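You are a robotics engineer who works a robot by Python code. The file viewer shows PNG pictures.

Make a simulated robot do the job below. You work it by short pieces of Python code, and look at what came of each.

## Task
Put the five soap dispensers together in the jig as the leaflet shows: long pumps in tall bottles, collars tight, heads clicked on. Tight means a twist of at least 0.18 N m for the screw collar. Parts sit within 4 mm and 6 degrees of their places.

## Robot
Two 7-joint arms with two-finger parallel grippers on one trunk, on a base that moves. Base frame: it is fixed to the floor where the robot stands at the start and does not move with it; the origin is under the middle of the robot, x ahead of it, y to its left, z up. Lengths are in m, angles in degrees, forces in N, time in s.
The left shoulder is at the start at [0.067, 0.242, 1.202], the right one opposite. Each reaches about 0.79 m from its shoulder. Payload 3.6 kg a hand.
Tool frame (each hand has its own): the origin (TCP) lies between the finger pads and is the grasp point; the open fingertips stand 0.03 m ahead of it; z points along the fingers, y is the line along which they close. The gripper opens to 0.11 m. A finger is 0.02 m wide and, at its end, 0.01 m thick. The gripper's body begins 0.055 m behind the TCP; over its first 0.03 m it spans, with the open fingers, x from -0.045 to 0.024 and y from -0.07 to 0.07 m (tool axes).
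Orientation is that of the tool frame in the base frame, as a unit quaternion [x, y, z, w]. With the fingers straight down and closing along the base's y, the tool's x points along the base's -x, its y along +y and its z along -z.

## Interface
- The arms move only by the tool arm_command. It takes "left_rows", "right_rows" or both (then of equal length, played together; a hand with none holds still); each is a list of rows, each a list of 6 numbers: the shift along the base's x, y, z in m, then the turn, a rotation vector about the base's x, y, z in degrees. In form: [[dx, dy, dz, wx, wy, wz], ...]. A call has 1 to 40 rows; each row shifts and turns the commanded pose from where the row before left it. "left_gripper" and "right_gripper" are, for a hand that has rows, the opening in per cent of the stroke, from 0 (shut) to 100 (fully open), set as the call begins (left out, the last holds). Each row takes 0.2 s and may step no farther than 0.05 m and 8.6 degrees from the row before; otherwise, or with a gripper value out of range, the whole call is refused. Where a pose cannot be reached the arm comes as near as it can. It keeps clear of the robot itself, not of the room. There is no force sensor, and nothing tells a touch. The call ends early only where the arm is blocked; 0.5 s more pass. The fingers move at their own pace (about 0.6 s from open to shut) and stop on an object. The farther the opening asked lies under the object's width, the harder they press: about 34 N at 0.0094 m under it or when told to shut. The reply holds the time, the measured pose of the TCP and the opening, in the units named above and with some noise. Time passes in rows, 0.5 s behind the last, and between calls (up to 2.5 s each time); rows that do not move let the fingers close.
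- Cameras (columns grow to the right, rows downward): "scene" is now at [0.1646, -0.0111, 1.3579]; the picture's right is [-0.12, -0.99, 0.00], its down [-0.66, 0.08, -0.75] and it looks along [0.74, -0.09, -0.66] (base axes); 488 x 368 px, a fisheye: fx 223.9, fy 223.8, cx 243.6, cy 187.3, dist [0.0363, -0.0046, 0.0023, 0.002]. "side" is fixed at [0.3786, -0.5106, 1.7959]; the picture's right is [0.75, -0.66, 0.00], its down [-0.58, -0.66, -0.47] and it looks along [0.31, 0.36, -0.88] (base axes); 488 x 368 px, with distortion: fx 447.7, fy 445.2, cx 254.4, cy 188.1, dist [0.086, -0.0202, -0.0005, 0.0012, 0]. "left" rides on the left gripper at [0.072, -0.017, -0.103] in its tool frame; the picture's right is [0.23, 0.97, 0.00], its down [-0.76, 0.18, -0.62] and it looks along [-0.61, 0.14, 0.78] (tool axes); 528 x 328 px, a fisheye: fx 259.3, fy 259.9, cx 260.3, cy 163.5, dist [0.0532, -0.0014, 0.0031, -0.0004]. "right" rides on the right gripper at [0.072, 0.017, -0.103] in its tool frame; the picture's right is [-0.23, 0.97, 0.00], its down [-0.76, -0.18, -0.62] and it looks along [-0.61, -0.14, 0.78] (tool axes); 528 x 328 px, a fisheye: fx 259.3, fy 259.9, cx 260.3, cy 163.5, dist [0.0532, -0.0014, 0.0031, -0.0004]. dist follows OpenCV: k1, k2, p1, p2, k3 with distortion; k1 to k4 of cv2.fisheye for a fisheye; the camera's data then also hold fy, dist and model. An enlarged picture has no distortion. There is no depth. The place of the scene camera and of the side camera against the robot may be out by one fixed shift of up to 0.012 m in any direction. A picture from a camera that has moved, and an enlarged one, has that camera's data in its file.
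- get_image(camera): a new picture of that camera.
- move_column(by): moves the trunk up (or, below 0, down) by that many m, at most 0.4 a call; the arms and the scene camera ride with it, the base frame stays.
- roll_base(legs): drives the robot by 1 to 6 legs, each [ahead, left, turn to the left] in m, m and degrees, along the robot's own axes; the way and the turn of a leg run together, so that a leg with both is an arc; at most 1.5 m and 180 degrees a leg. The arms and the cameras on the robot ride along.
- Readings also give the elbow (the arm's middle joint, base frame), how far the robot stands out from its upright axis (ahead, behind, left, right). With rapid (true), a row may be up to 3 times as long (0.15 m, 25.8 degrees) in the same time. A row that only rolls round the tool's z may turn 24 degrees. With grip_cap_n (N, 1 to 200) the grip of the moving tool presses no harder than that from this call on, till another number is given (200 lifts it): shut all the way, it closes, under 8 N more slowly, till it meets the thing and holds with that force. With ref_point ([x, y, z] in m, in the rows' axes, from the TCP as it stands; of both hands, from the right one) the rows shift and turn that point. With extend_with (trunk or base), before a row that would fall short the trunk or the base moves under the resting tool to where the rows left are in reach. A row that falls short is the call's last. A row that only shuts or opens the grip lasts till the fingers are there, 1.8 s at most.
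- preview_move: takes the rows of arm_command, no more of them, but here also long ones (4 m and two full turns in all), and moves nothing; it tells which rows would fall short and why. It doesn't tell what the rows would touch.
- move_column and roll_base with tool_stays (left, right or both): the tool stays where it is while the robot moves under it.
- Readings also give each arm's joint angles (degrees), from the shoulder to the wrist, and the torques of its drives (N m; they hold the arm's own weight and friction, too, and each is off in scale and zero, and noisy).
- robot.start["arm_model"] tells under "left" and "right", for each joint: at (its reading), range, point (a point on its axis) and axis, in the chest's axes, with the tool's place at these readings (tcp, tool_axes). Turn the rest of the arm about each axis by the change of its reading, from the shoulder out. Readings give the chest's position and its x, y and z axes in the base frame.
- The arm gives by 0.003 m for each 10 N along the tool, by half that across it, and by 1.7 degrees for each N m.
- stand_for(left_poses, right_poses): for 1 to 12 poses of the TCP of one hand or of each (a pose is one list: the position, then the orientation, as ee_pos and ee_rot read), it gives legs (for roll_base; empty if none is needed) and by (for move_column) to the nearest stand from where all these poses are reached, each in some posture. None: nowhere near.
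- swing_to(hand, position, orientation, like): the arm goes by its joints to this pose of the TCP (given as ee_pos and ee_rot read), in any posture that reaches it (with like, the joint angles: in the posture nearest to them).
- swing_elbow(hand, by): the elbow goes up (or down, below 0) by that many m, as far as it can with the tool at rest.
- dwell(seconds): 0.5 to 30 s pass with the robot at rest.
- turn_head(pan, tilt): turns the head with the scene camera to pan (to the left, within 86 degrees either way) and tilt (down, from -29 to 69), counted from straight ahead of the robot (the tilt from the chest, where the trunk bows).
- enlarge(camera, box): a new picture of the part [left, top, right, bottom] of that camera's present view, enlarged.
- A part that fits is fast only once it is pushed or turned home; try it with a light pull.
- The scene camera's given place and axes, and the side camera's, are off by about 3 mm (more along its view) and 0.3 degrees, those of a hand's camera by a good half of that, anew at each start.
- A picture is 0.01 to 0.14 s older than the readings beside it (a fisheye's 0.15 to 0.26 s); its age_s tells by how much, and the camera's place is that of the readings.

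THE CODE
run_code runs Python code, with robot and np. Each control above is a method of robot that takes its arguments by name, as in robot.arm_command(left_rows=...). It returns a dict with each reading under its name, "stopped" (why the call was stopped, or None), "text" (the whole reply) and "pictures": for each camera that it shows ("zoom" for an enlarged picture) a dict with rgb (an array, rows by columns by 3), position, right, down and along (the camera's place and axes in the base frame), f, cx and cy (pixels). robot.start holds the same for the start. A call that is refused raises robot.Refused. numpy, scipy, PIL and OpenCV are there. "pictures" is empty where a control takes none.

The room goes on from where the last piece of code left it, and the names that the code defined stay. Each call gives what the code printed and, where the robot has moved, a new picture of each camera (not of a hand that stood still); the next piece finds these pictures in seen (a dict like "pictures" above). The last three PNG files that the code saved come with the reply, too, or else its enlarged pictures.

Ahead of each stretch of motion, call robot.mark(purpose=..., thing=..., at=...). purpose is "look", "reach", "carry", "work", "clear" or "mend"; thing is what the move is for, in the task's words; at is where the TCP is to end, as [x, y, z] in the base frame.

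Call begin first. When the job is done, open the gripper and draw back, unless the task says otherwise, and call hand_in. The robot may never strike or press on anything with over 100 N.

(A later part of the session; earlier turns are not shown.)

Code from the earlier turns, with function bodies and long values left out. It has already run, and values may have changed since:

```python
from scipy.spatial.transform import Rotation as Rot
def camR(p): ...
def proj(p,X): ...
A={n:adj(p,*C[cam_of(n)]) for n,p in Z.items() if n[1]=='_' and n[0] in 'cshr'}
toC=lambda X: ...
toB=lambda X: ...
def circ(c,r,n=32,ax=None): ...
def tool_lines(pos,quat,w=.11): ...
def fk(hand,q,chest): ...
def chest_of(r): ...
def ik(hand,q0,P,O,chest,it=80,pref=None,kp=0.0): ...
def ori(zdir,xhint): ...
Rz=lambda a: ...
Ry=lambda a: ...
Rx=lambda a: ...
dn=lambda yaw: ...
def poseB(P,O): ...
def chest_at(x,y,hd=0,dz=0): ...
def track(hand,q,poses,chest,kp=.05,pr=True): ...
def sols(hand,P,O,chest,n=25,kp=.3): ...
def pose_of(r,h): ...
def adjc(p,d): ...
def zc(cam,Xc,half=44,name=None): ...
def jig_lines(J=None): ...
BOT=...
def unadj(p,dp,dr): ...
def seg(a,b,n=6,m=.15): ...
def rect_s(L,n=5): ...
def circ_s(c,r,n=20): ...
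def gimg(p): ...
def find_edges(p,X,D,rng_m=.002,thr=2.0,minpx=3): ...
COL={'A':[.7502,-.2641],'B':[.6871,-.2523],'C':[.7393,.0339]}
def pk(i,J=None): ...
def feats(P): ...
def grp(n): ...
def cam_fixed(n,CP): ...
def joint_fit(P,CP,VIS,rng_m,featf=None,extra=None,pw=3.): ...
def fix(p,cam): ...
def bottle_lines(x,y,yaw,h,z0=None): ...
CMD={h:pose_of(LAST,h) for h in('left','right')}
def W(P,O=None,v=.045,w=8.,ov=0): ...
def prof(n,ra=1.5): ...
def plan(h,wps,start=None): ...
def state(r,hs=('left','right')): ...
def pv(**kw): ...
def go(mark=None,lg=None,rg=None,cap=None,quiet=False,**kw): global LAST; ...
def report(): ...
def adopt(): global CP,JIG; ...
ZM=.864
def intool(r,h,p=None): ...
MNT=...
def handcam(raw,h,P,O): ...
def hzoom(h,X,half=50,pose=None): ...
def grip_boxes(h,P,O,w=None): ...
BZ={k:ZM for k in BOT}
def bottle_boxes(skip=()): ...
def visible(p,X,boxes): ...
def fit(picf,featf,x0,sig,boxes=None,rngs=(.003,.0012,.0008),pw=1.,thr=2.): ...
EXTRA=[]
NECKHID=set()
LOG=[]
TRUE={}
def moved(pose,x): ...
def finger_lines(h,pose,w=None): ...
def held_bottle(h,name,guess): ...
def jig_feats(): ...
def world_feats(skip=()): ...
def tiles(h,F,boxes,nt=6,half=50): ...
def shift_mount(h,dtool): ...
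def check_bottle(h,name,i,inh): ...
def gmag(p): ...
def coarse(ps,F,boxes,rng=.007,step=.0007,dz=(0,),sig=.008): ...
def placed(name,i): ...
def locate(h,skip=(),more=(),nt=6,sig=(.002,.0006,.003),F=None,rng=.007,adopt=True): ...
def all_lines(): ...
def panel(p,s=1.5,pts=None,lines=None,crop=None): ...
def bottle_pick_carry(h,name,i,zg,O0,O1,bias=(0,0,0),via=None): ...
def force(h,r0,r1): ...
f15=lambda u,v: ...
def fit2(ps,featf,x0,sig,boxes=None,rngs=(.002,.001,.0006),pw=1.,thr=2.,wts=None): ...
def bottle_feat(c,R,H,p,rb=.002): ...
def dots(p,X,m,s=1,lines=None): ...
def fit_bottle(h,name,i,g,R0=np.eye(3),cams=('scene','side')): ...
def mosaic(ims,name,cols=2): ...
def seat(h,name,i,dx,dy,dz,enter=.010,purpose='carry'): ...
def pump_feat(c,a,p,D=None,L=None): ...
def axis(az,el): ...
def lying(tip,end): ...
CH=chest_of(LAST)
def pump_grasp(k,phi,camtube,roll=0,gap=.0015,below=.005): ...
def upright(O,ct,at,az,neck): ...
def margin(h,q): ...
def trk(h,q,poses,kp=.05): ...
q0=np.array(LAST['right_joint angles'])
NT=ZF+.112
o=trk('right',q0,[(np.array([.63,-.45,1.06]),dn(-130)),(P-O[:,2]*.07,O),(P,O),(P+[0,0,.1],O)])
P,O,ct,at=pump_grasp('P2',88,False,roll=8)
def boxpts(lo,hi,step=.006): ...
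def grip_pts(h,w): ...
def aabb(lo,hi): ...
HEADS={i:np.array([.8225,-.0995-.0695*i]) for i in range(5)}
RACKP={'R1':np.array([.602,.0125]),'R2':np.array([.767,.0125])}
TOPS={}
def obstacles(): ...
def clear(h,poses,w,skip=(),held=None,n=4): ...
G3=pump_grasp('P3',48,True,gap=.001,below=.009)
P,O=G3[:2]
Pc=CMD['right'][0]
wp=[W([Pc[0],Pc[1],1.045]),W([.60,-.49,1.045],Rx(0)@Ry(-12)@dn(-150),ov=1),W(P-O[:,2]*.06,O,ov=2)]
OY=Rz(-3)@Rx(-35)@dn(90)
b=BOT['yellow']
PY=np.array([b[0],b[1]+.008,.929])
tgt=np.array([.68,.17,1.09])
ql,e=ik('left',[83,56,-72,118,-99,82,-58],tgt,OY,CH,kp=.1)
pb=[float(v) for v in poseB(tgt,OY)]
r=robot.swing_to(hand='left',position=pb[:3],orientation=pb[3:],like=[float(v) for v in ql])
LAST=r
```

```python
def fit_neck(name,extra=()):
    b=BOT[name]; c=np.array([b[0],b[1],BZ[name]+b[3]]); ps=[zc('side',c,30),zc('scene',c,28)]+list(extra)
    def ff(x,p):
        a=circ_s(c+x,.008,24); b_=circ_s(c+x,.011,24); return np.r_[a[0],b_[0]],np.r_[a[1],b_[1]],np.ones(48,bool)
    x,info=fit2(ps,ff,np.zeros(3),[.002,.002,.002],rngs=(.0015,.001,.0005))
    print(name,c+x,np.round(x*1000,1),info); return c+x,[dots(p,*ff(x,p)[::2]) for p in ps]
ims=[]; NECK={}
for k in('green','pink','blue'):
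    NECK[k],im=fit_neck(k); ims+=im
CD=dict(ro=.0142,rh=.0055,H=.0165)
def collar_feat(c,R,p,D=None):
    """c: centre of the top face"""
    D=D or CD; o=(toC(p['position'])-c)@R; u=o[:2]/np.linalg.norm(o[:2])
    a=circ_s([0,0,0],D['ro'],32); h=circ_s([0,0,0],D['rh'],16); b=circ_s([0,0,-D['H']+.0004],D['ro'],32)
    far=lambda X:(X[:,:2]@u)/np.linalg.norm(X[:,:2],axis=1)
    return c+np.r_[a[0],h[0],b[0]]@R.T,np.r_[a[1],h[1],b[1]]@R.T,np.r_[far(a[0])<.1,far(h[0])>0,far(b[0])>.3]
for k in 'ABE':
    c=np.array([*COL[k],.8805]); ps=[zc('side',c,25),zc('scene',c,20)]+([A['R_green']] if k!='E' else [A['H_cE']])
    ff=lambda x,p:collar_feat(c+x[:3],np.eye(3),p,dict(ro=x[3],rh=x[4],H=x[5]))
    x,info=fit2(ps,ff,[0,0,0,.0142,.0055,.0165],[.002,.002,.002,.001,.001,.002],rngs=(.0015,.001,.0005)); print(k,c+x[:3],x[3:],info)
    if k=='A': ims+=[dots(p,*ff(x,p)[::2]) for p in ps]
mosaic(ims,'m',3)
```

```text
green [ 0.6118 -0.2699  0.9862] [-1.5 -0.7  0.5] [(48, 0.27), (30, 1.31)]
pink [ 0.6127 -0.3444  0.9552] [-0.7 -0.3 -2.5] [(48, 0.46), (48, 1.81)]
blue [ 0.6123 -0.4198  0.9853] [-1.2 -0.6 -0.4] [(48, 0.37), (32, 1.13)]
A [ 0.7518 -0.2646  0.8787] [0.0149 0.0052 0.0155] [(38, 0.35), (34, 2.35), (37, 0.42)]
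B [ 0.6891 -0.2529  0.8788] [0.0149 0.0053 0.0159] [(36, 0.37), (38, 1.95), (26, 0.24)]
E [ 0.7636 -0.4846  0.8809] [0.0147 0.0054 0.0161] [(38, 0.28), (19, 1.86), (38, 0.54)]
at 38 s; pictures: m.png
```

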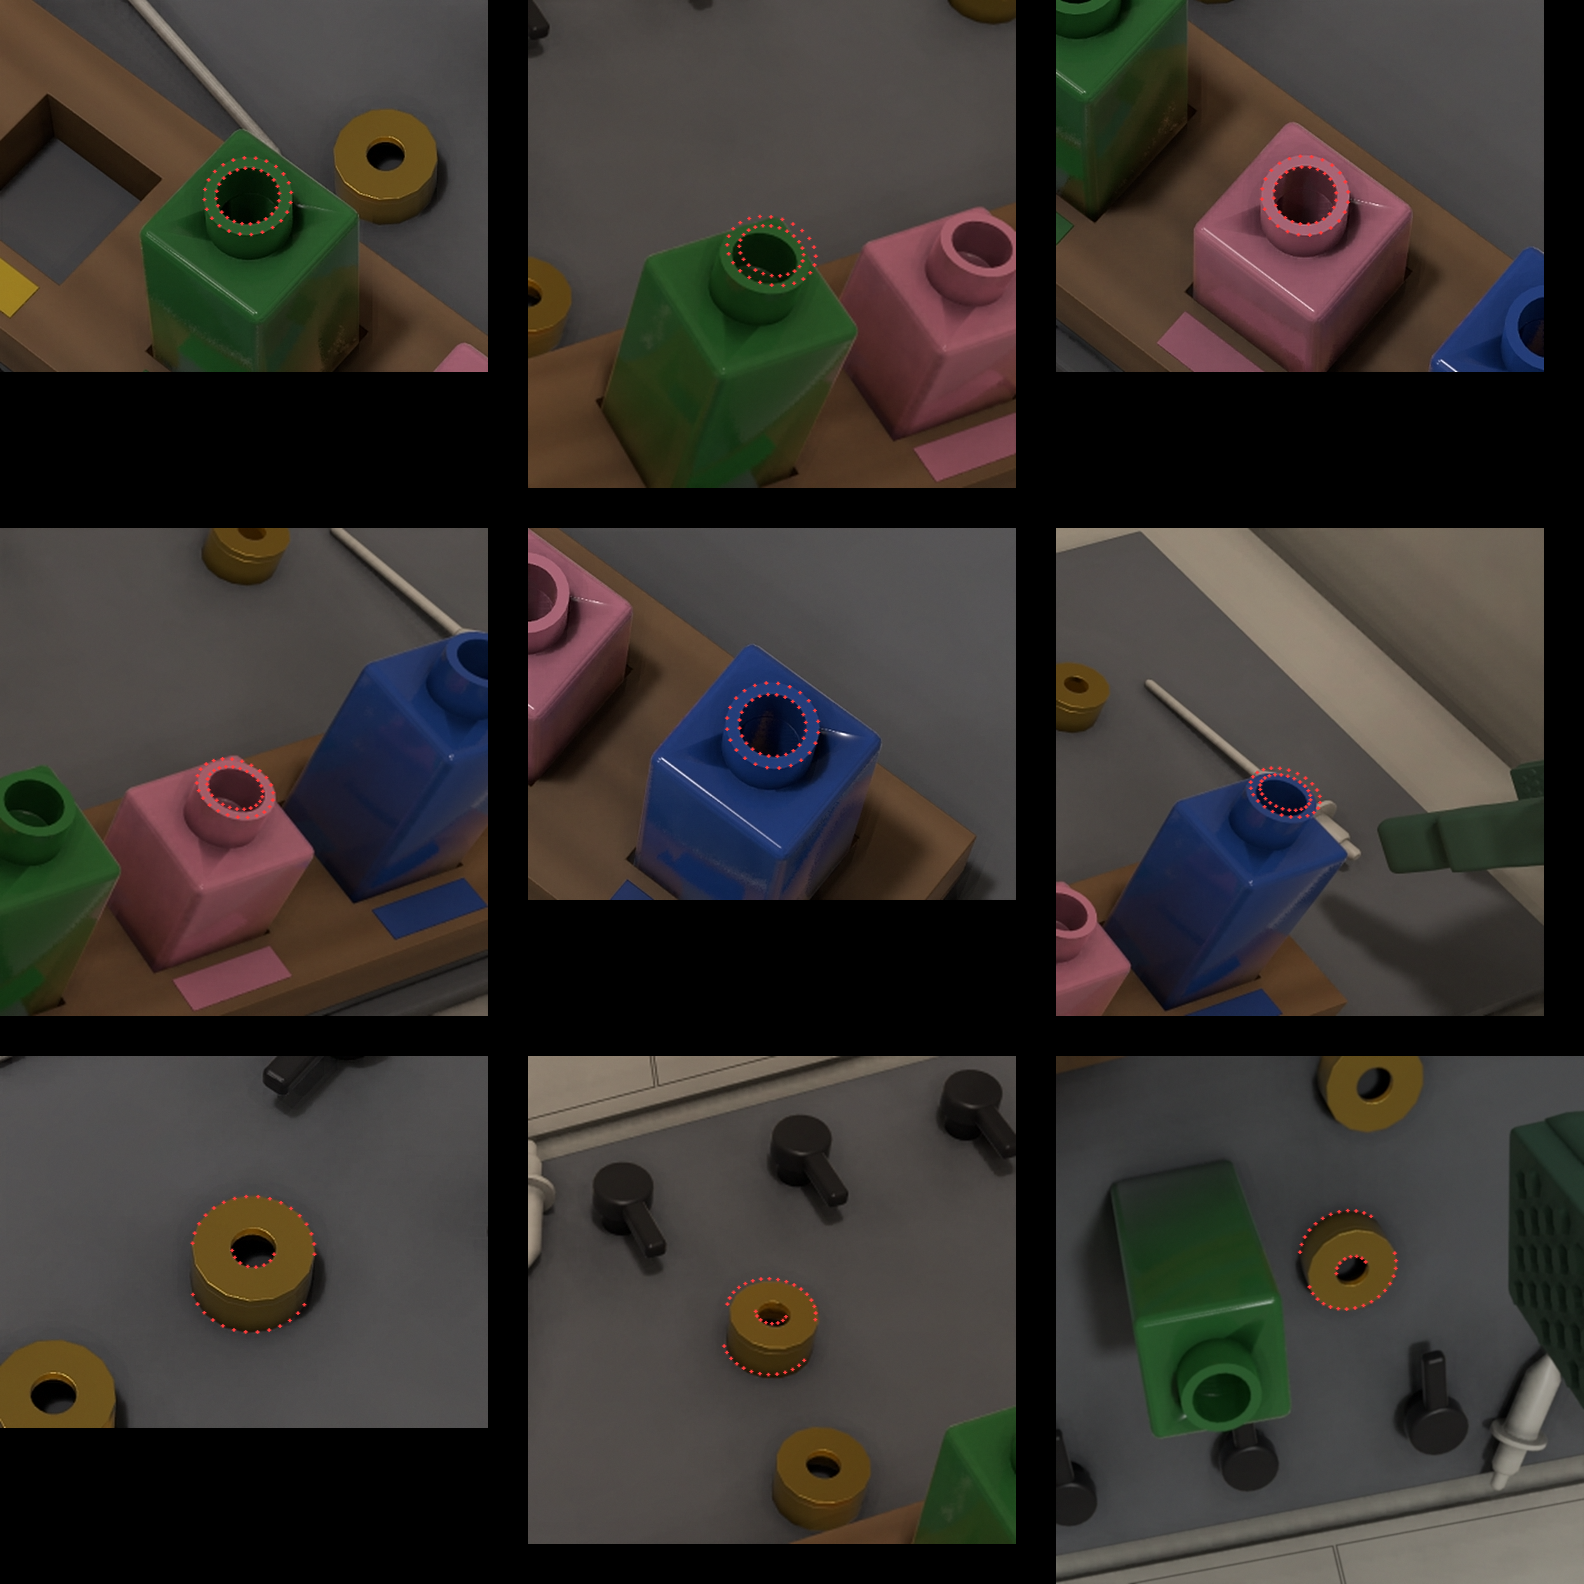

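```python
CD.update(ro=.0149,rh=.0053,H=.016)
SCX=np.zeros(6); CZ=.8797
def col_feats(pos):
    out=[]
    for k,c in COL.items():
        X,D,m=collar_feat(np.array([*c,CZ]),np.eye(3),dict(position=toB(pos))); out.append((X[m],D[m]))
    return out
def world_feats(skip=(),pos=None):
    out=jig_feats()+[circ_s([b[0],b[1],BZ[k]+b[3]],.008) for k,b in BOT.items() if k not in skip and k not in NECKHID]
    return out+(col_feats(pos) if pos is not None else [])+EXTRA
_fix0=fix
def fix(p,cam):
    q=_fix0(p,cam)
    return adjc(q,SCX) if cam=='scene' else q
def arm_boxes():
    B=[]
    for h in('left','right'):
        P,O=CMD[h]; B+=grip_boxes(h,P,O)+[(P+O@[0,0,-.15],O,np.array([.05,.06,.08])),(P+O@[.08,0,-.115],O,np.array([.03,.045,.03]))]
        w=P-O[:,2]*.19; e=toC(LAST[h+'_elbow']); B.append(((w+e)/2,ori(w-e,[0,0,1.]),np.array([.05,.05,np.linalg.norm(w-e)/2+.04])))
    return B
def locate_scene(skip=(),more=()):
    global SCX
    cur=fix(robot.get_image(camera='scene')['pictures']['scene'],'scene'); F=world_feats(skip,toC(cur['position'])); raws=[]
    for X in [[.6,-.14,.9],[.6,-.27,.9],[.6,-.4,.9],[.72,-.26,.88],[.74,-.47,.88]]:
        u,v=proj(cur,toB(X))[0]; raws.append(robot.enlarge(camera='scene',box=[int(u-36),int(v-36),int(u+36),int(v+36)])['pictures']['zoom'])
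    bx=bottle_boxes(skip)+arm_boxes()+list(more); base=[_fix0(r,'scene') for r in raws]
    x0=np.zeros(6); x0[:3]=camR(base[0])@toB(-coarse(base,F,bx,rng=.005))
    SCX,info=fit(lambda x:[adjc(b,x) for b in base],lambda x:F,x0,[.0015]*3+[.004]*3,boxes=bx,rngs=(.0015,.001,.0007),pw=1.5)
    print('scene',np.round(SCX[:3]*1000,1),np.round(np.degrees(SCX[3:]),2),info)
def locate(h,skip=(),more=(),nt=6,sig=(.002,.0006,.003),F=None,rng=.007,adopt=True):
    F=world_feats(skip,CMD[h][0]+CMD[h][1]@MNT[h][0]) if F is None else F
    bx=lambda x:grip_boxes(h,*moved(CMD[h],x))+bottle_boxes(skip)+list(more)
    raws=tiles(h,F,bx(np.zeros(6)),nt)
    P,O=pose_of(LAST,h); g=raws[0]; Og=toC(camR(g)).T@MNT[h][1]; Pg=toC(g['position'])-Og@MNT[h][0]
    x0=np.r_[0,0,0,Rot.from_matrix(Og@CMD[h][1].T).as_rotvec()]
    x0[:3]=-coarse([handcam(r,h,*moved(CMD[h],x0)) for r in raws],F,bx(x0),rng=rng)
    x,info=fit(lambda x:[handcam(r,h,*moved(CMD[h],x)) for r in raws],lambda x:F,x0,[sig[0],sig[0],sig[1]]+[sig[2]]*3,boxes=bx,rngs=(.0015,.001,.0007),pw=2.)
    TRUE[h]=moved(CMD[h],x)
    print(h,'true-cmd mm',np.round(x[:3]*1000,1),'deg',np.round(np.degrees(x[3:]),2),info,'| reading-true',np.round((P-TRUE[h][0])*1000,1),'| cam-true',np.round((Pg-TRUE[h][0])*1000,1))
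    LOG.append((h,CMD[h],TRUE[h],(P,O),(Pg,Og),raws))
    if adopt: CMD[h]=(TRUE[h][0],CMD[h][1])
    return [handcam(r,h,*TRUE[h]) for r in raws]
for k,c in zip('ABE',[(.7514,-.2649),(.6887,-.2531),(.7638,-.4846)]): COL[k]=list(c)
locate_scene()
ims=[]
for k in('green','pink','blue'):
    NECK[k],im=fit_neck(k); ims+=im
mosaic(ims,'m',3)
```

```text
scene [-0.2  0.1 -0.2] [ 0.11 -0.02 -0.05] {'n': 566, 'med': 0.21, 'inl': 0.99}
green [ 0.6129 -0.2689  0.9835] [-0.5  0.3 -2.2] [(48, 0.37), (46, 0.34)]
pink [ 0.6127 -0.3445  0.9557] [-0.8 -0.4 -2. ] [(48, 0.42), (47, 0.31)]
blue [ 0.613  -0.4194  0.9836] [-0.4 -0.3 -2.1] [(48, 0.46), (48, 0.25)]
at 38 s; pictures: m.png
```

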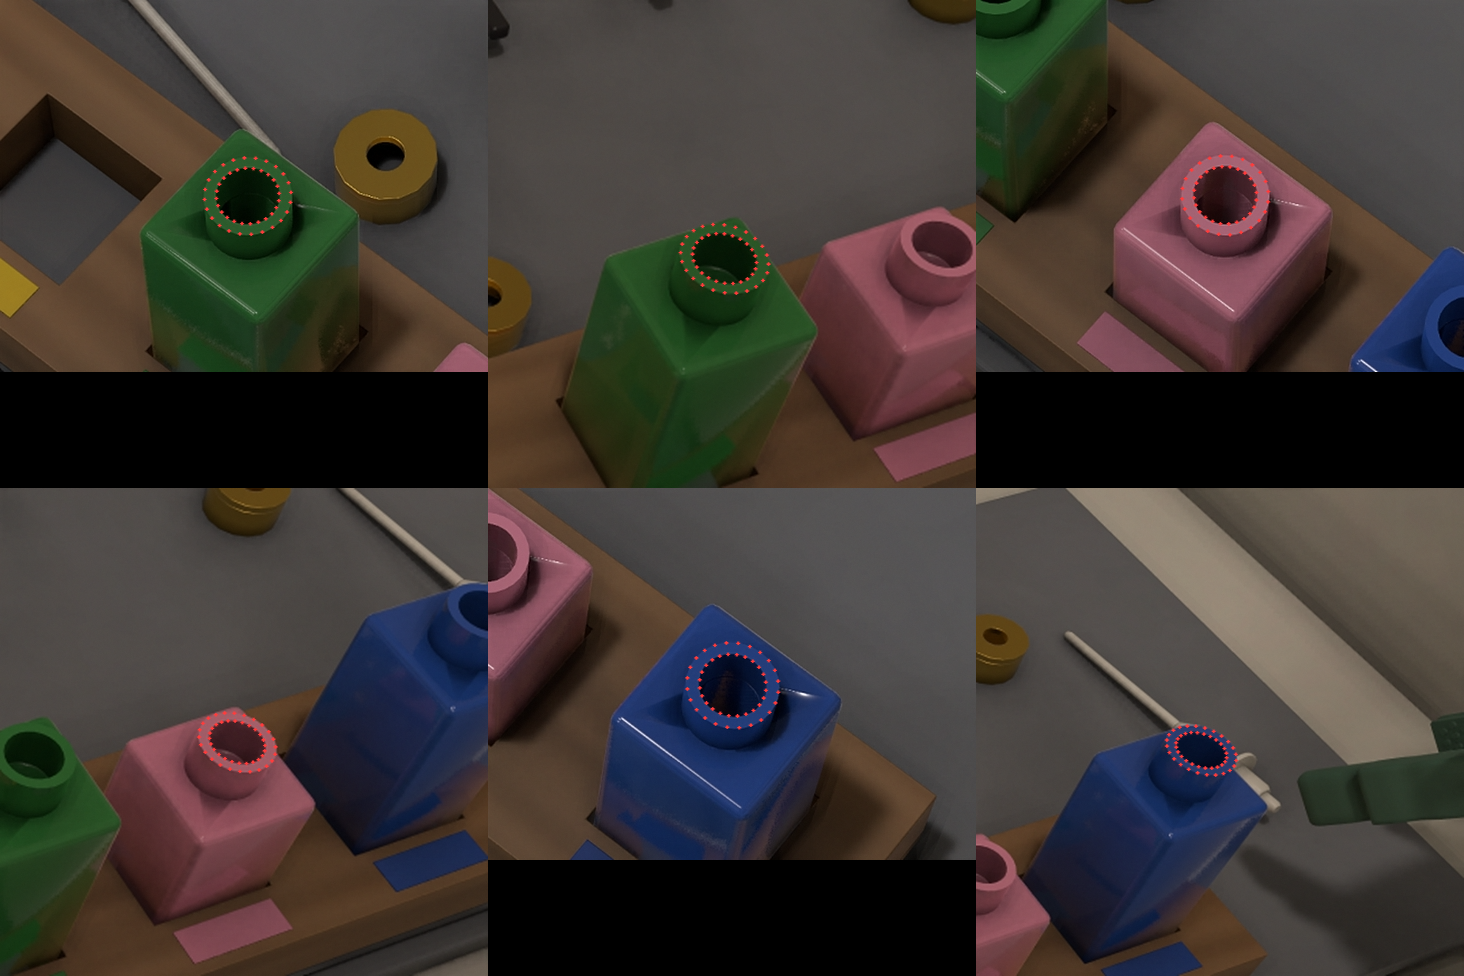

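```python
ZF=.8716
def seated(k,c): BOT[k][0],BOT[k][1]=c[:2]; BZ[k]=ZF; NECKHID.discard(k); NECK[k]=np.array([c[0],c[1],ZF+BOT[k][3]])
for k in('green','pink','blue'): seated(k,NECK[k])
wp=[W(PY-OY[:,2]*.065,OY)]
clear('left',plan('left',wp)[1],70)
go(('reach','yellow bottle'),lg=64,left=wp)
ps=locate('left')
P,O=TRUE['left']
fs=[handcam(hzoom('left',P+O@[0,s*.031,.02],44),'left',P,O) for s in(1,-1)]
CL=lambda:[circ([*c,CZ],CD['ro']) for c in COL.values()]
mosaic([panel(p,1,lines=all_lines()+CL()) for p in ps[:4]]+[panel(p,1,lines=finger_lines('left',TRUE['left'])) for p in fs],'m',3)
```

```text
clear: tip-racktop 15 mm @5, finger-racktop 28 mm @5, tip-yellow 29 mm @5, tip-yellow_neck 30 mm @5
rows 5 t 39.8 chest z 1.2075
left P [0.6788 0.0724 0.9817] dP mm [ 0.2 -1.3 -0.5] dR [-0.1 -0.  -0.1] grip 0.0635 
   q [75.4, 48.0, -75.7, 115.0, -107.5, 74.4, -52.3] tau [13.49, 1.76, 7.27, 1.99, 0.27, -0.43, -0.11] elbow [0.536 0.432 1.122]
left true-cmd mm [2.1 1.  0.5] deg [-0.23 -0.12 -0.11] {'n': 49, 'med': 0.85, 'inl': 0.69} | reading-true [-1.9 -2.3 -1.1] | cam-true [-1.  -2.3 -1. ]
at 40 s; pictures: scene, left, side, m.png
```

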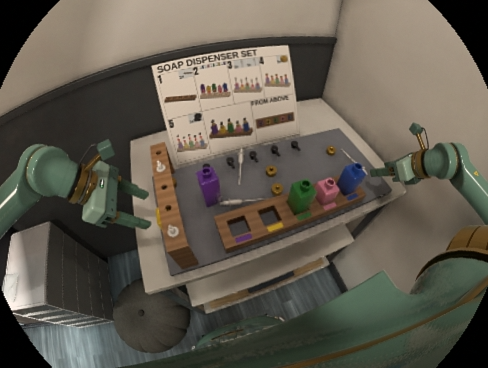

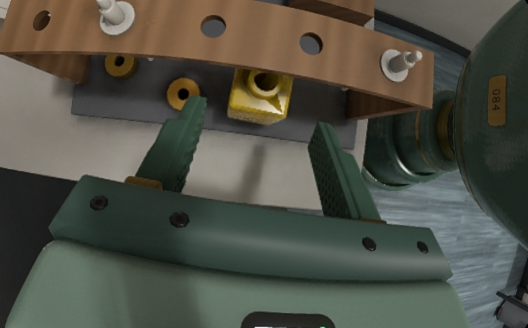

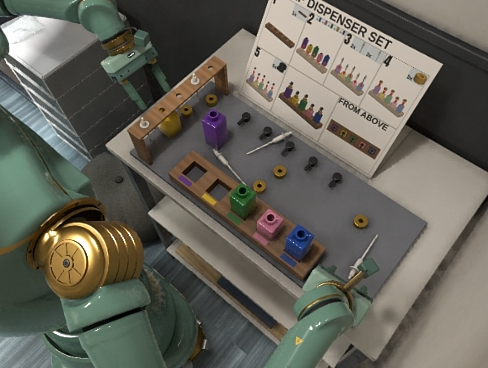

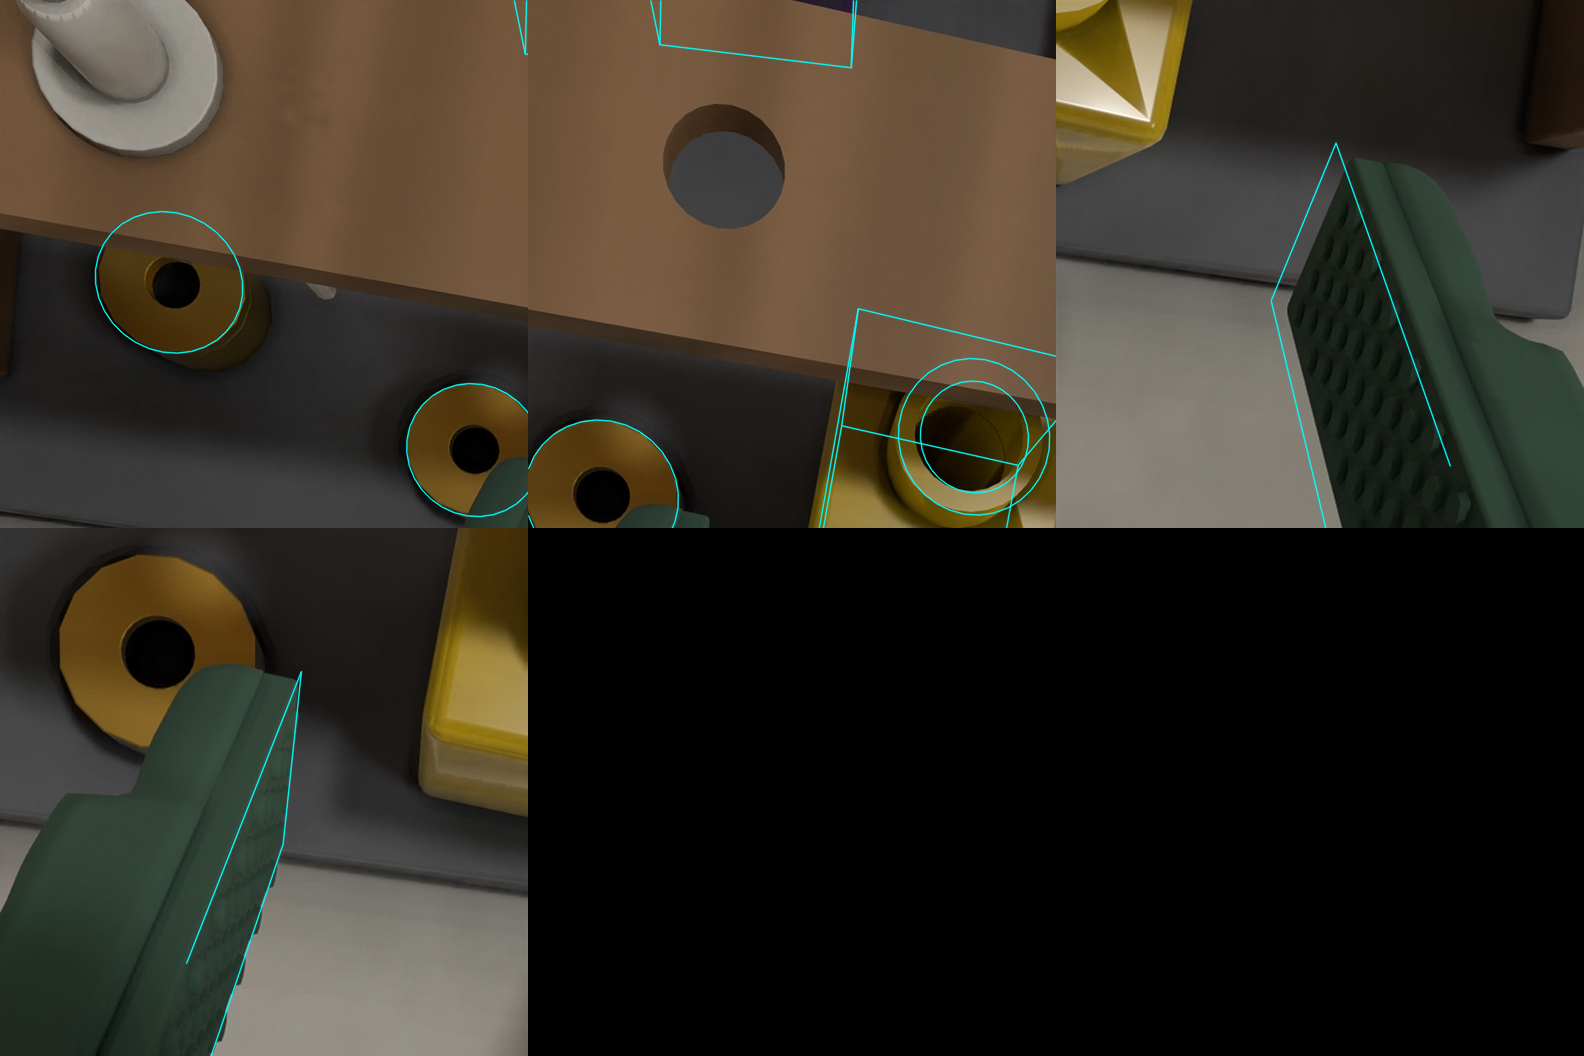

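```python
shift_mount('left',[0,-.0007,0]); P,O=CMD['left']; CMD['left']=(P+O@[0,.0007,0],O)
b=BOT['yellow']; PY=np.array([b[0]+.0005,b[1]+.008,.929])
go(('reach','yellow bottle'),left=[W(PY,OY,v=.03)],quiet=True)
r=go(lg=34,left=[],quiet=True); print(r['left_grip_width'])
inh=(np.array([b[0]+.0005,b[1],ZM])-PY)@OY
O1=Rx(-35)@dn(90); T=pk(1)+[0,0,.007]-O1@inh
held=(boxpts(np.array([-.02,-.02,0]),np.array([.02,.02,.068]))@Rz(-3).T+[b[0],b[1],ZM]-PY)@OY
held=np.r_[held,(circ([b[0],b[1],ZM+.084],.011)-PY)@OY]
wp=[W(PY+[0,.042,.005],v=.025),W(PY+[0,.046,.135],ov=1),W([.655,-.06,PY[2]+.135],O1,ov=1),W([T[0],T[1],PY[2]+.11],ov=2),W(T,v=.03,ov=1)]
c=clear('left',plan('left',wp)[1][1:],41,skip=['yellow','yellow_neck','mat'],held=held,n=6); pv(left=wp)
if c>.004:
    go(('carry','yellow bottle'),left=wp)
    inh=check_bottle('left','yellow',1,inh)
```

```text
0.0414
clear: held-jig 7 mm @20, finger-racktop 17 mm @0, held-racktop 18 mm @3, tip-racktop 20 mm @4, rail-racktop 22 mm @0, tip-colC 27 mm @0
every row is in reach
rows 21 t 46.2 chest z 1.2075
left P [ 0.6113 -0.1859  0.9673] dP mm [-1.5  0.3 -2.2] dR [-0.2 -0.1 -0.1] grip 0.0414 
   q [78.5, 4.2, -86.7, 102.0, -132.6, 71.6, -12.0] tau [14.07, -3.11, 7.4, 2.24, -0.13, -0.51, -0.06] elbow [0.617 0.211 1.101]
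left true-cmd mm [-0.8 -1.4  0.2] deg [-0.19 -0.07  0.02] {'n': 186, 'med': 0.47, 'inl': 0.99} | reading-true [-0.7  1.7 -2.4] | cam-true [-1.4 -1.  -2.2]
yellow held: neck [ 0.6121 -0.1943  0.9898] in tool [ 0.017  -0.     -0.0126] 5.6385891956717893e-05 {'n': 58, 'med': 0.19, 'inl': 1.0}
bottom [ 0.6121 -0.1943  0.9058] to pocket mm [ 1.2  0.1 -8.3]
at 46 s; pictures: scene, left, side, m.png
```

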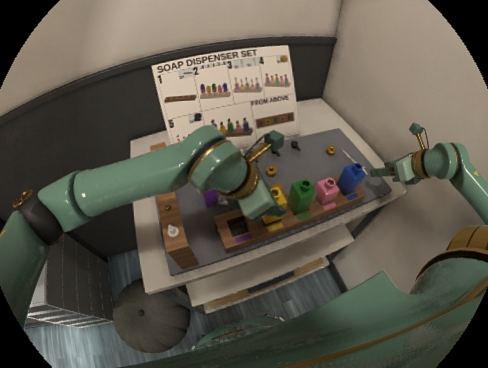

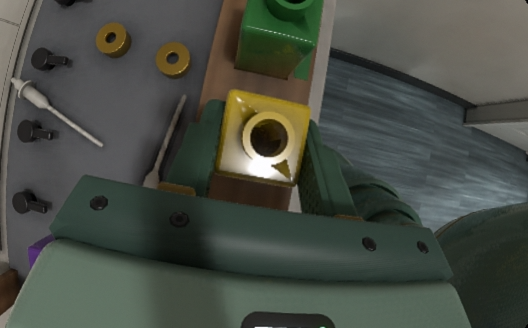

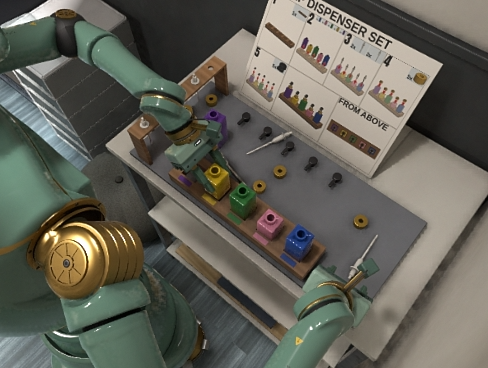

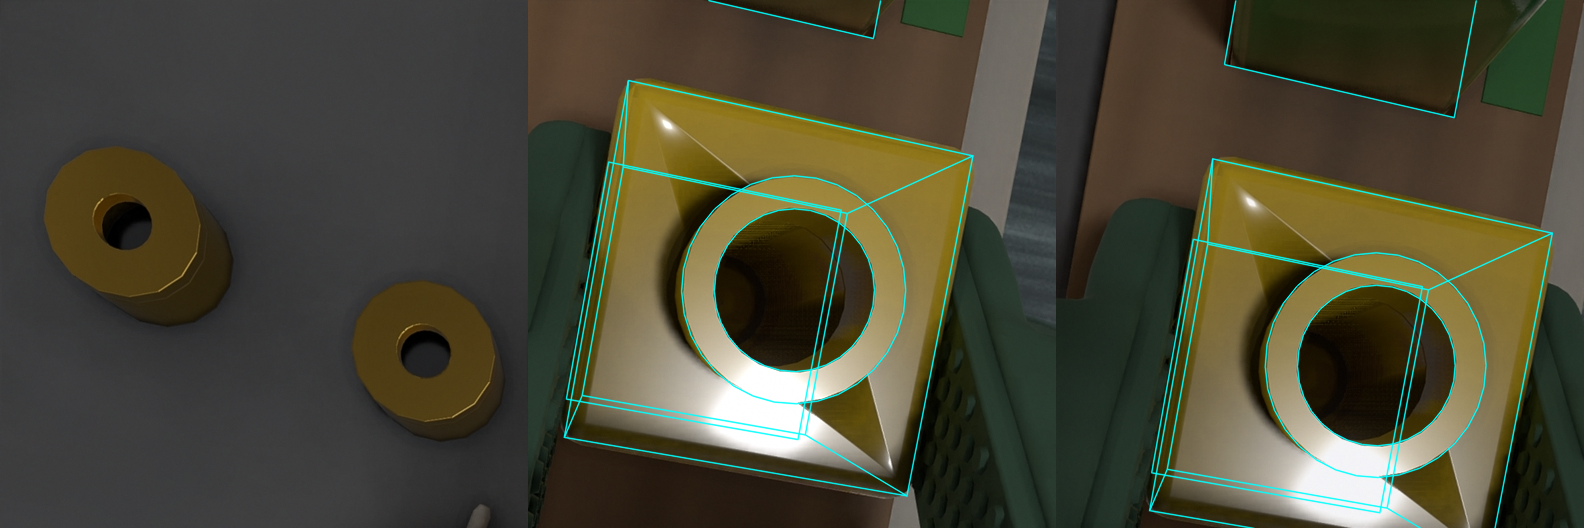

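```python
P,O=TRUE['left']; g=P+O@inh
ims=[zc('side',g+[0,0,.03],35),zc('scene',g+[0,0,.03],35)]
mosaic([dots(p,*bottle_feat(g,np.eye(3),.084,p)[::2],s=1.8,lines=jig_lines()) for p in ims],'m',2)
```

```text
at 46 s; pictures: m.png
```

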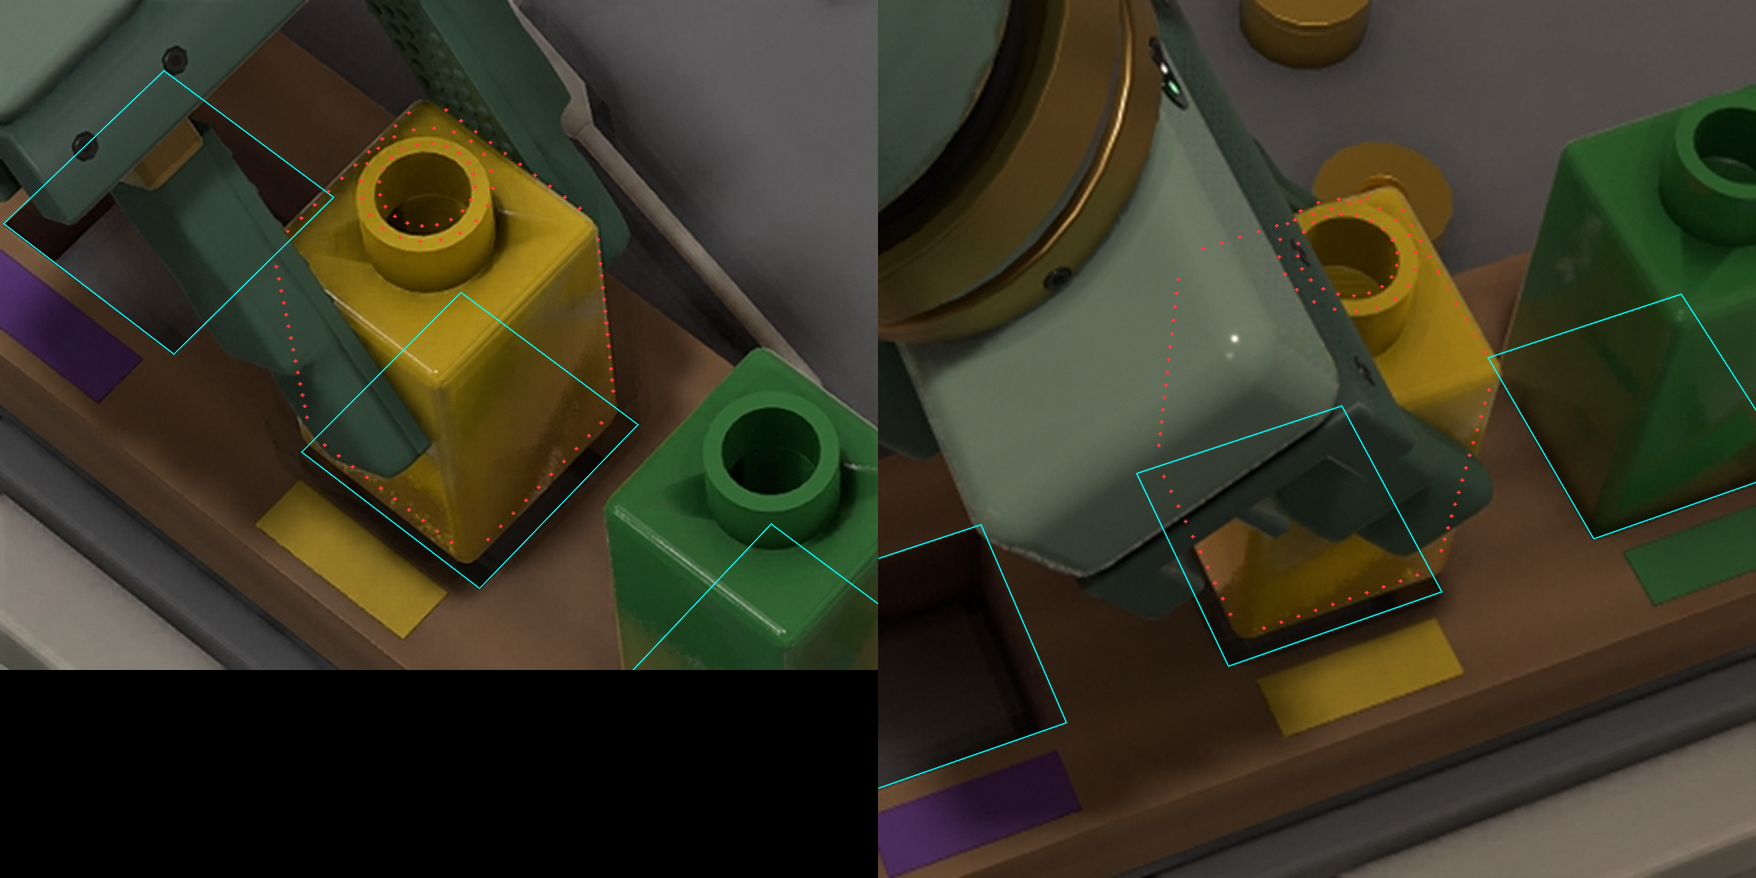

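```python
seat('left','yellow',1,.0008,-.0002,-.0315,enter=.011)
```

```text
enter: moved [ 0.001  -0.0009 -0.0098] F [ 0.3 -1.6 -1.8]
rows 2 t 48.6 chest z 1.2074
left P [ 0.6123 -0.1877  0.938 ] dP mm [-0.6  0.1 -0.2] dR [-0.2 -0.1 -0.1] grip 0.0414 
   q [75.5, 4.3, -88.6, 99.9, -134.1, 68.6, -12.8] tau [13.77, -2.57, 6.93, 2.8, -0.16, -0.55, -0.05] elbow [0.611 0.212 1.089]
moved [ 0.0009 -0.0018 -0.0293] F [0.  0.4 0.4]
at 49 s; pictures: scene, left, side, m.png
```

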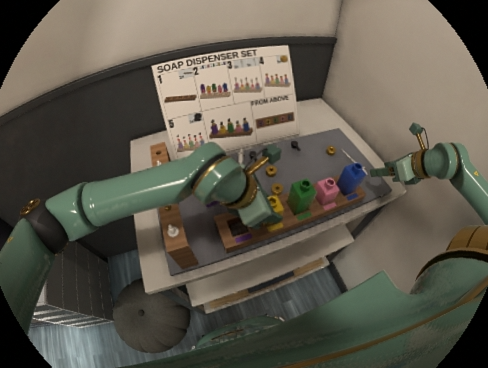

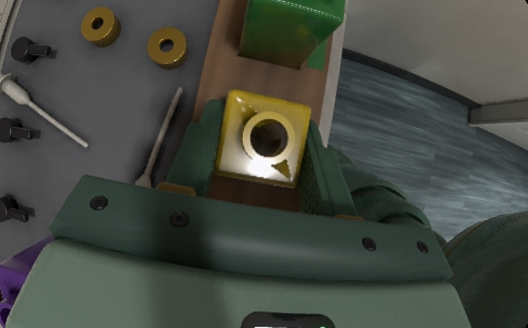

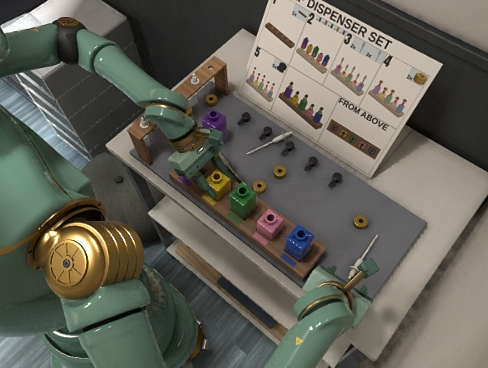

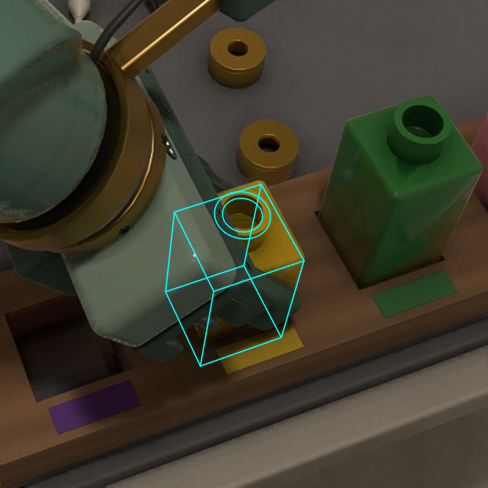

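```python
go(('clear','yellow bottle'),lg=62,left=[],quiet=True); placed('yellow',1)
P,O=CMD['left']; b=BOT['purple']
wp=[W(P+[0,.02,.095]),W([b[0],b[1],1.025],dn(b[2]+90),ov=1)]
c=clear('left',plan('left',wp)[1],62); assert c>.005
go(('reach','purple bottle'),left=wp)
ps=locate('left')
mosaic([panel(p,1,lines=all_lines()) for p in ps[:3]],'m2',3)
assert np.abs(TRUE['left'][0]-LOG[-1][1][0]).max()<.006
go(('reach','purple bottle'),quiet=True,left=[W([b[0],b[1],.958],v=.035)])
r=go(quiet=True,lg=34,left=[]); print(r['left_grip_width'])
inh=(np.array([b[0],b[1],ZM])-CMD['left'][0])@CMD['left'][1]; O1=dn(90); T=pk(0)+[0,0,.006]-O1@inh
go(('carry','purple bottle'),left=[W([b[0],b[1],.958+.062],v=.035),W(T+[-.005,.005,.02],O1,v=.04,ov=1),W(T,v=.015)])
inh=check_bottle('left','purple',0,inh)
P,O=TRUE['left']; g=P+O@inh; locate_scene(skip=['purple'],more=[(g+[0,0,.056],np.eye(3),np.array([.022,.022,.057]))])
ims=[zc('side',g+[0,0,.03],35),zc('scene',g+[0,0,.03],35)]
mosaic([dots(p,*bottle_feat(g,np.eye(3),.112,p)[::2],s=1.8,lines=jig_lines()) for p in ims],'m3',2)
```

```text
clear: tip-yellow 10 mm @0, finger-yellow 10 mm @0, tip-jig 10 mm @0, tip-purple_neck 20 mm @7
rows 9 t 51.5 chest z 1.2074
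left P [ 0.7236 -0.0835  1.0245] dP mm [-1.   2.  -0.5] dR [-0.1  0.4  0. ] grip 0.0617 
   q [104.4, 0.3, -96.9, 77.3, -113.4, 102.3, -39.9] tau [17.25, 0.23, 6.85, -0.51, -0.12, -0.08, -0.14] elbow [0.63  0.188 1.24 ]
left true-cmd mm [0.4 2.2 2.2] deg [-0.13  0.26  0.03] {'n': 150, 'med': 0.23, 'inl': 0.93} | reading-true [-1.4 -0.2 -2.7] | cam-true [ 0.2 -0.8 -0.3]
0.0417
rows 8 t 54.8 chest z 1.207
left P [ 0.6126 -0.1204  0.9942] dP mm [-0.6 -1.2 -3.3] dR [0.2 0.1 0. ] grip 0.0417 
   q [99.8, -4.0, -95.7, 94.8, -119.4, 101.3, -22.4] tau [14.76, 0.27, 7.52, 0.06, -0.13, -0.13, -0.08] elbow [0.629 0.167 1.214]
left true-cmd mm [-0.6  0.2 -0.2] deg [0.08 0.25 0.04] {'n': 101, 'med': 0.25, 'inl': 0.99} | reading-true [-0.  -1.5 -3.1] | cam-true [ 0.2 -2.5 -3. ]
purple held: neck [ 0.6127 -0.119   1.017 ] in tool [ 0.     -0.     -0.0197] 9.134821394011618e-06 {'n': 60, 'med': 0.17, 'inl': 0.98}
bottom [ 0.6127 -0.119   0.905 ] to pocket mm [ 0.5 -0.2 -7.5]
scene [ 0.  -0.1  0. ] [ 0.11 -0.04  0.  ] {'n': 474, 'med': 0.19, 'inl': 0.99}
at 55 s; pictures: scene, left, side, m2.png, m.png, m3.png
```

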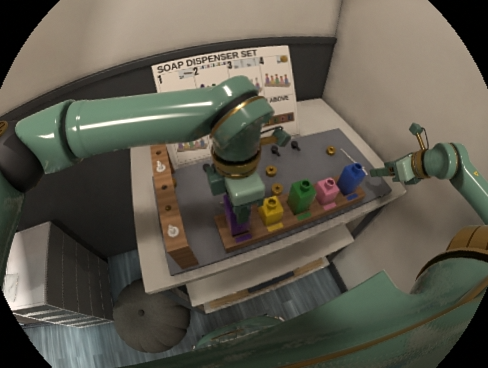

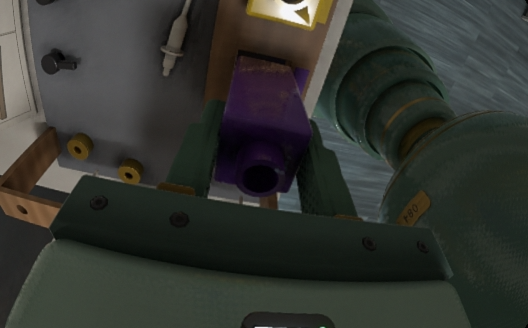

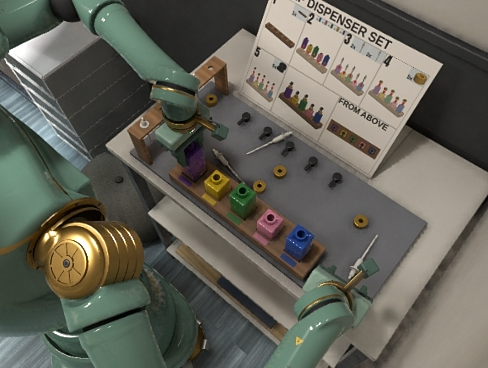

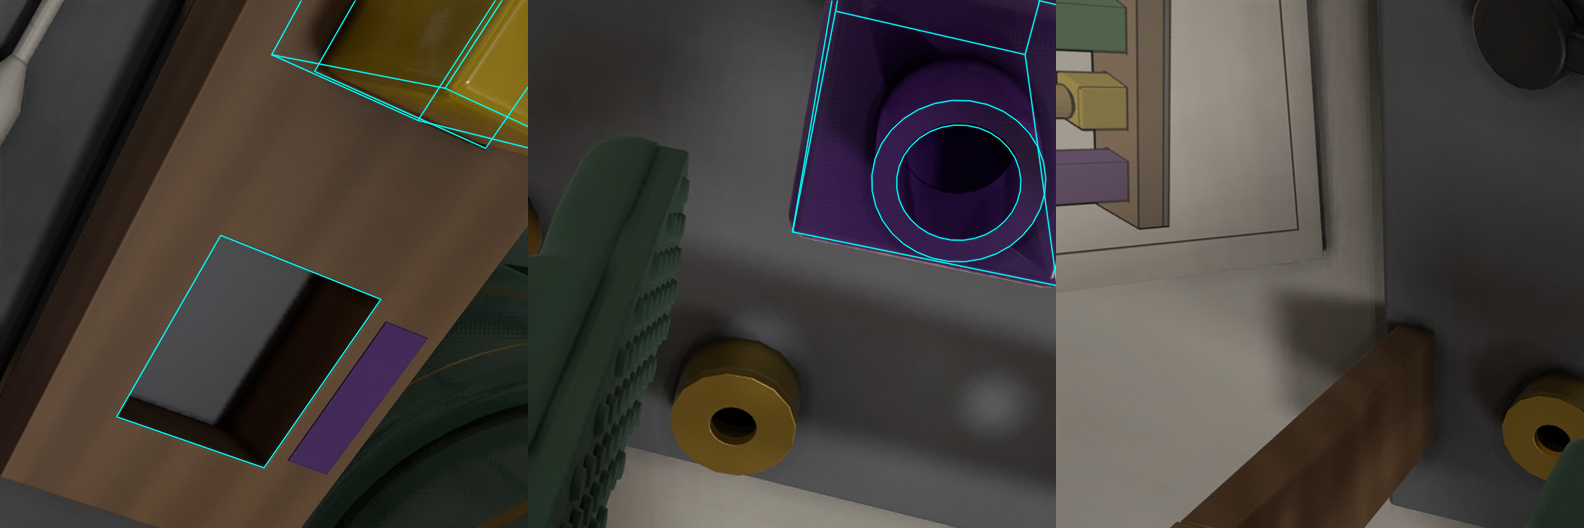

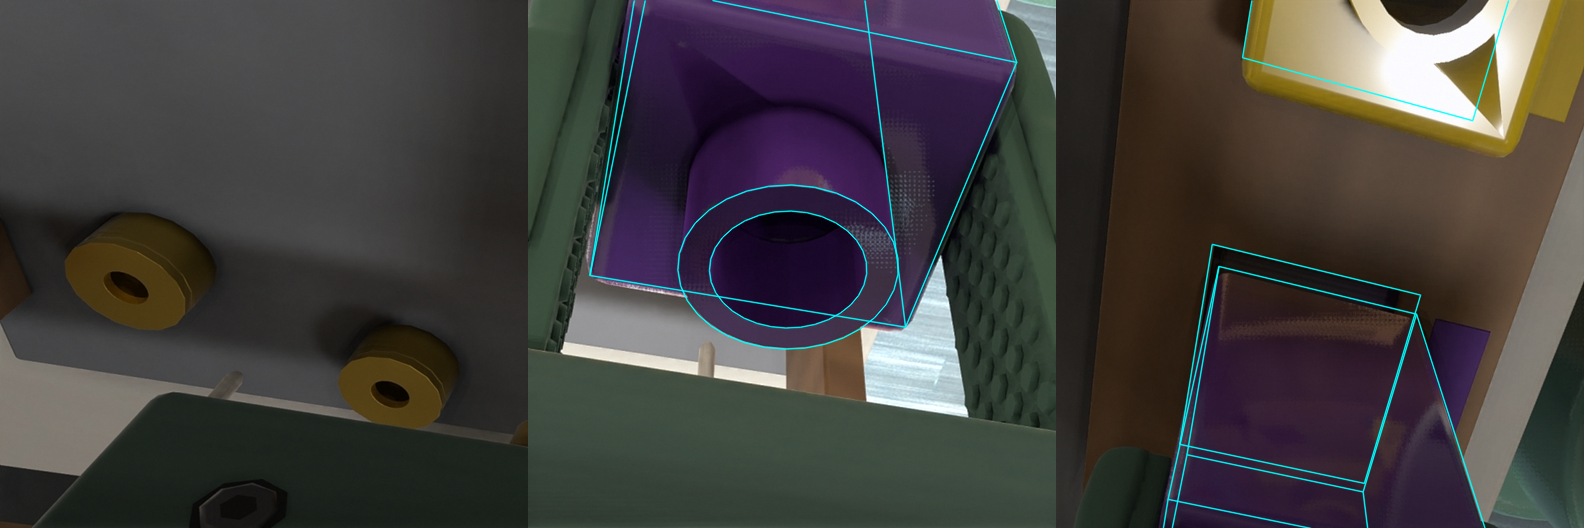

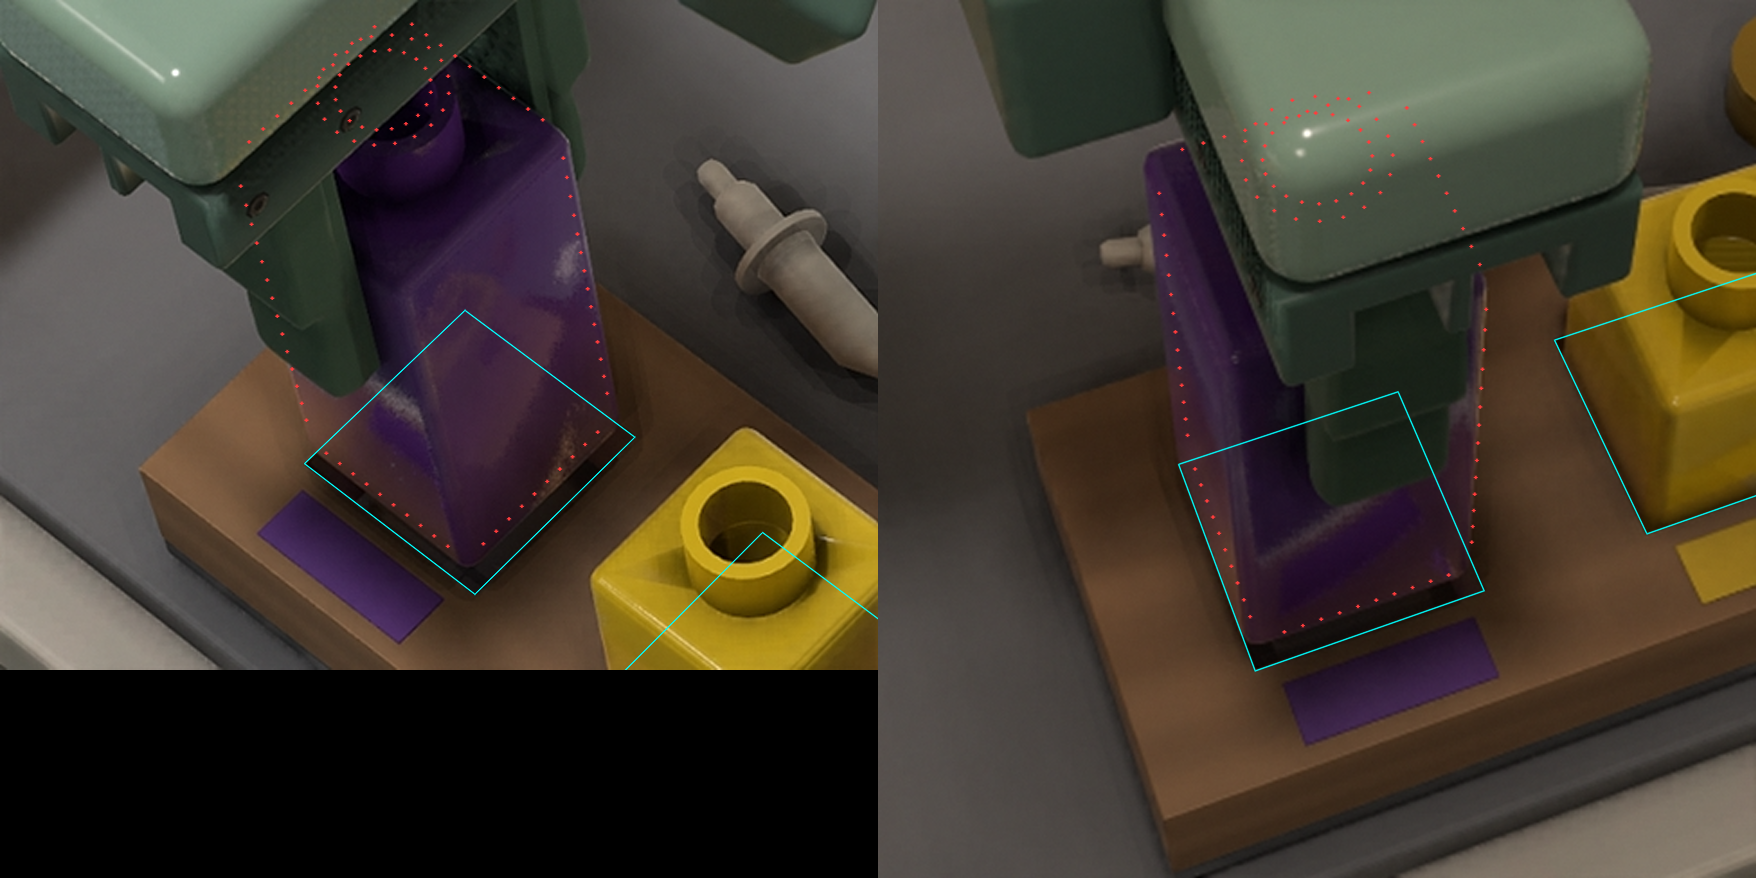

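```python
ok=seat('left','purple',0,.0004,-.0004,-.0325,enter=.011)
ims=[]; RP={}
for k,ns in [('R1',['h_y','r_y','R_purple','s_y','c_a','side_yellow']),('R2',['r_y','R_purple','s_a','c_a','S_purple'])]:
    ps=[A[n] for n in ns]; c=np.array([*RACKP[k],.9775])
    ff=lambda x,p:pump_feat(c+x[:3],np.array([x[3],x[4],-1]),p,L=x[5])
    bx=[obstacles()['racktop'],obstacles()['leg1']]
    x,info=fit2(ps,ff,[0,0,0,0,0,.074],[.002,.002,.002,.01,.01,.003],boxes=bx,rngs=(.002,.001,.0006))
    RP[k]=c+x[:3]; print(k,RP[k],x[3:],info); ims+=[dots(p,ff(x,p)[0],ff(x,p)[2]&visible(p,ff(x,p)[0],bx)) for p in ps[:3]]
mosaic(ims,'m2',3)
```

```text
enter: moved [ 0.001  -0.0014 -0.0105] F [-1.7  0.7  0.3]
rows 2 t 56.4 chest z 1.2071
left P [ 0.613  -0.1208  0.9633] dP mm [-0.1 -1.4 -1.5] dR [-0.  -0.   0.1] grip 0.0417 
   q [96.6, -4.1, -98.3, 94.2, -121.5, 98.4, -21.0] tau [13.81, -0.78, 5.35, -0.59, -0.45, -0.24, -0.1] elbow [0.627 0.165 1.195]
moved [ 0.0003 -0.0004 -0.0309] F [-1.4  0.4  6.1]
R1 [0.603  0.0109 0.9773] [ 0.0029 -0.0014  0.0746] [(79, 0.53), (80, 0.66), (40, 0.31), (76, 0.37), (35, 0.48), (76, 0.45)]
R2 [0.7676 0.0108 0.9781] [0.0085 0.0043 0.0746] [(82, 0.68), (82, 0.41), (74, 0.6), (41, 0.27), (41, 0.66)]
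at 56 s; pictures: scene, left, side, m.png, m2.png
```

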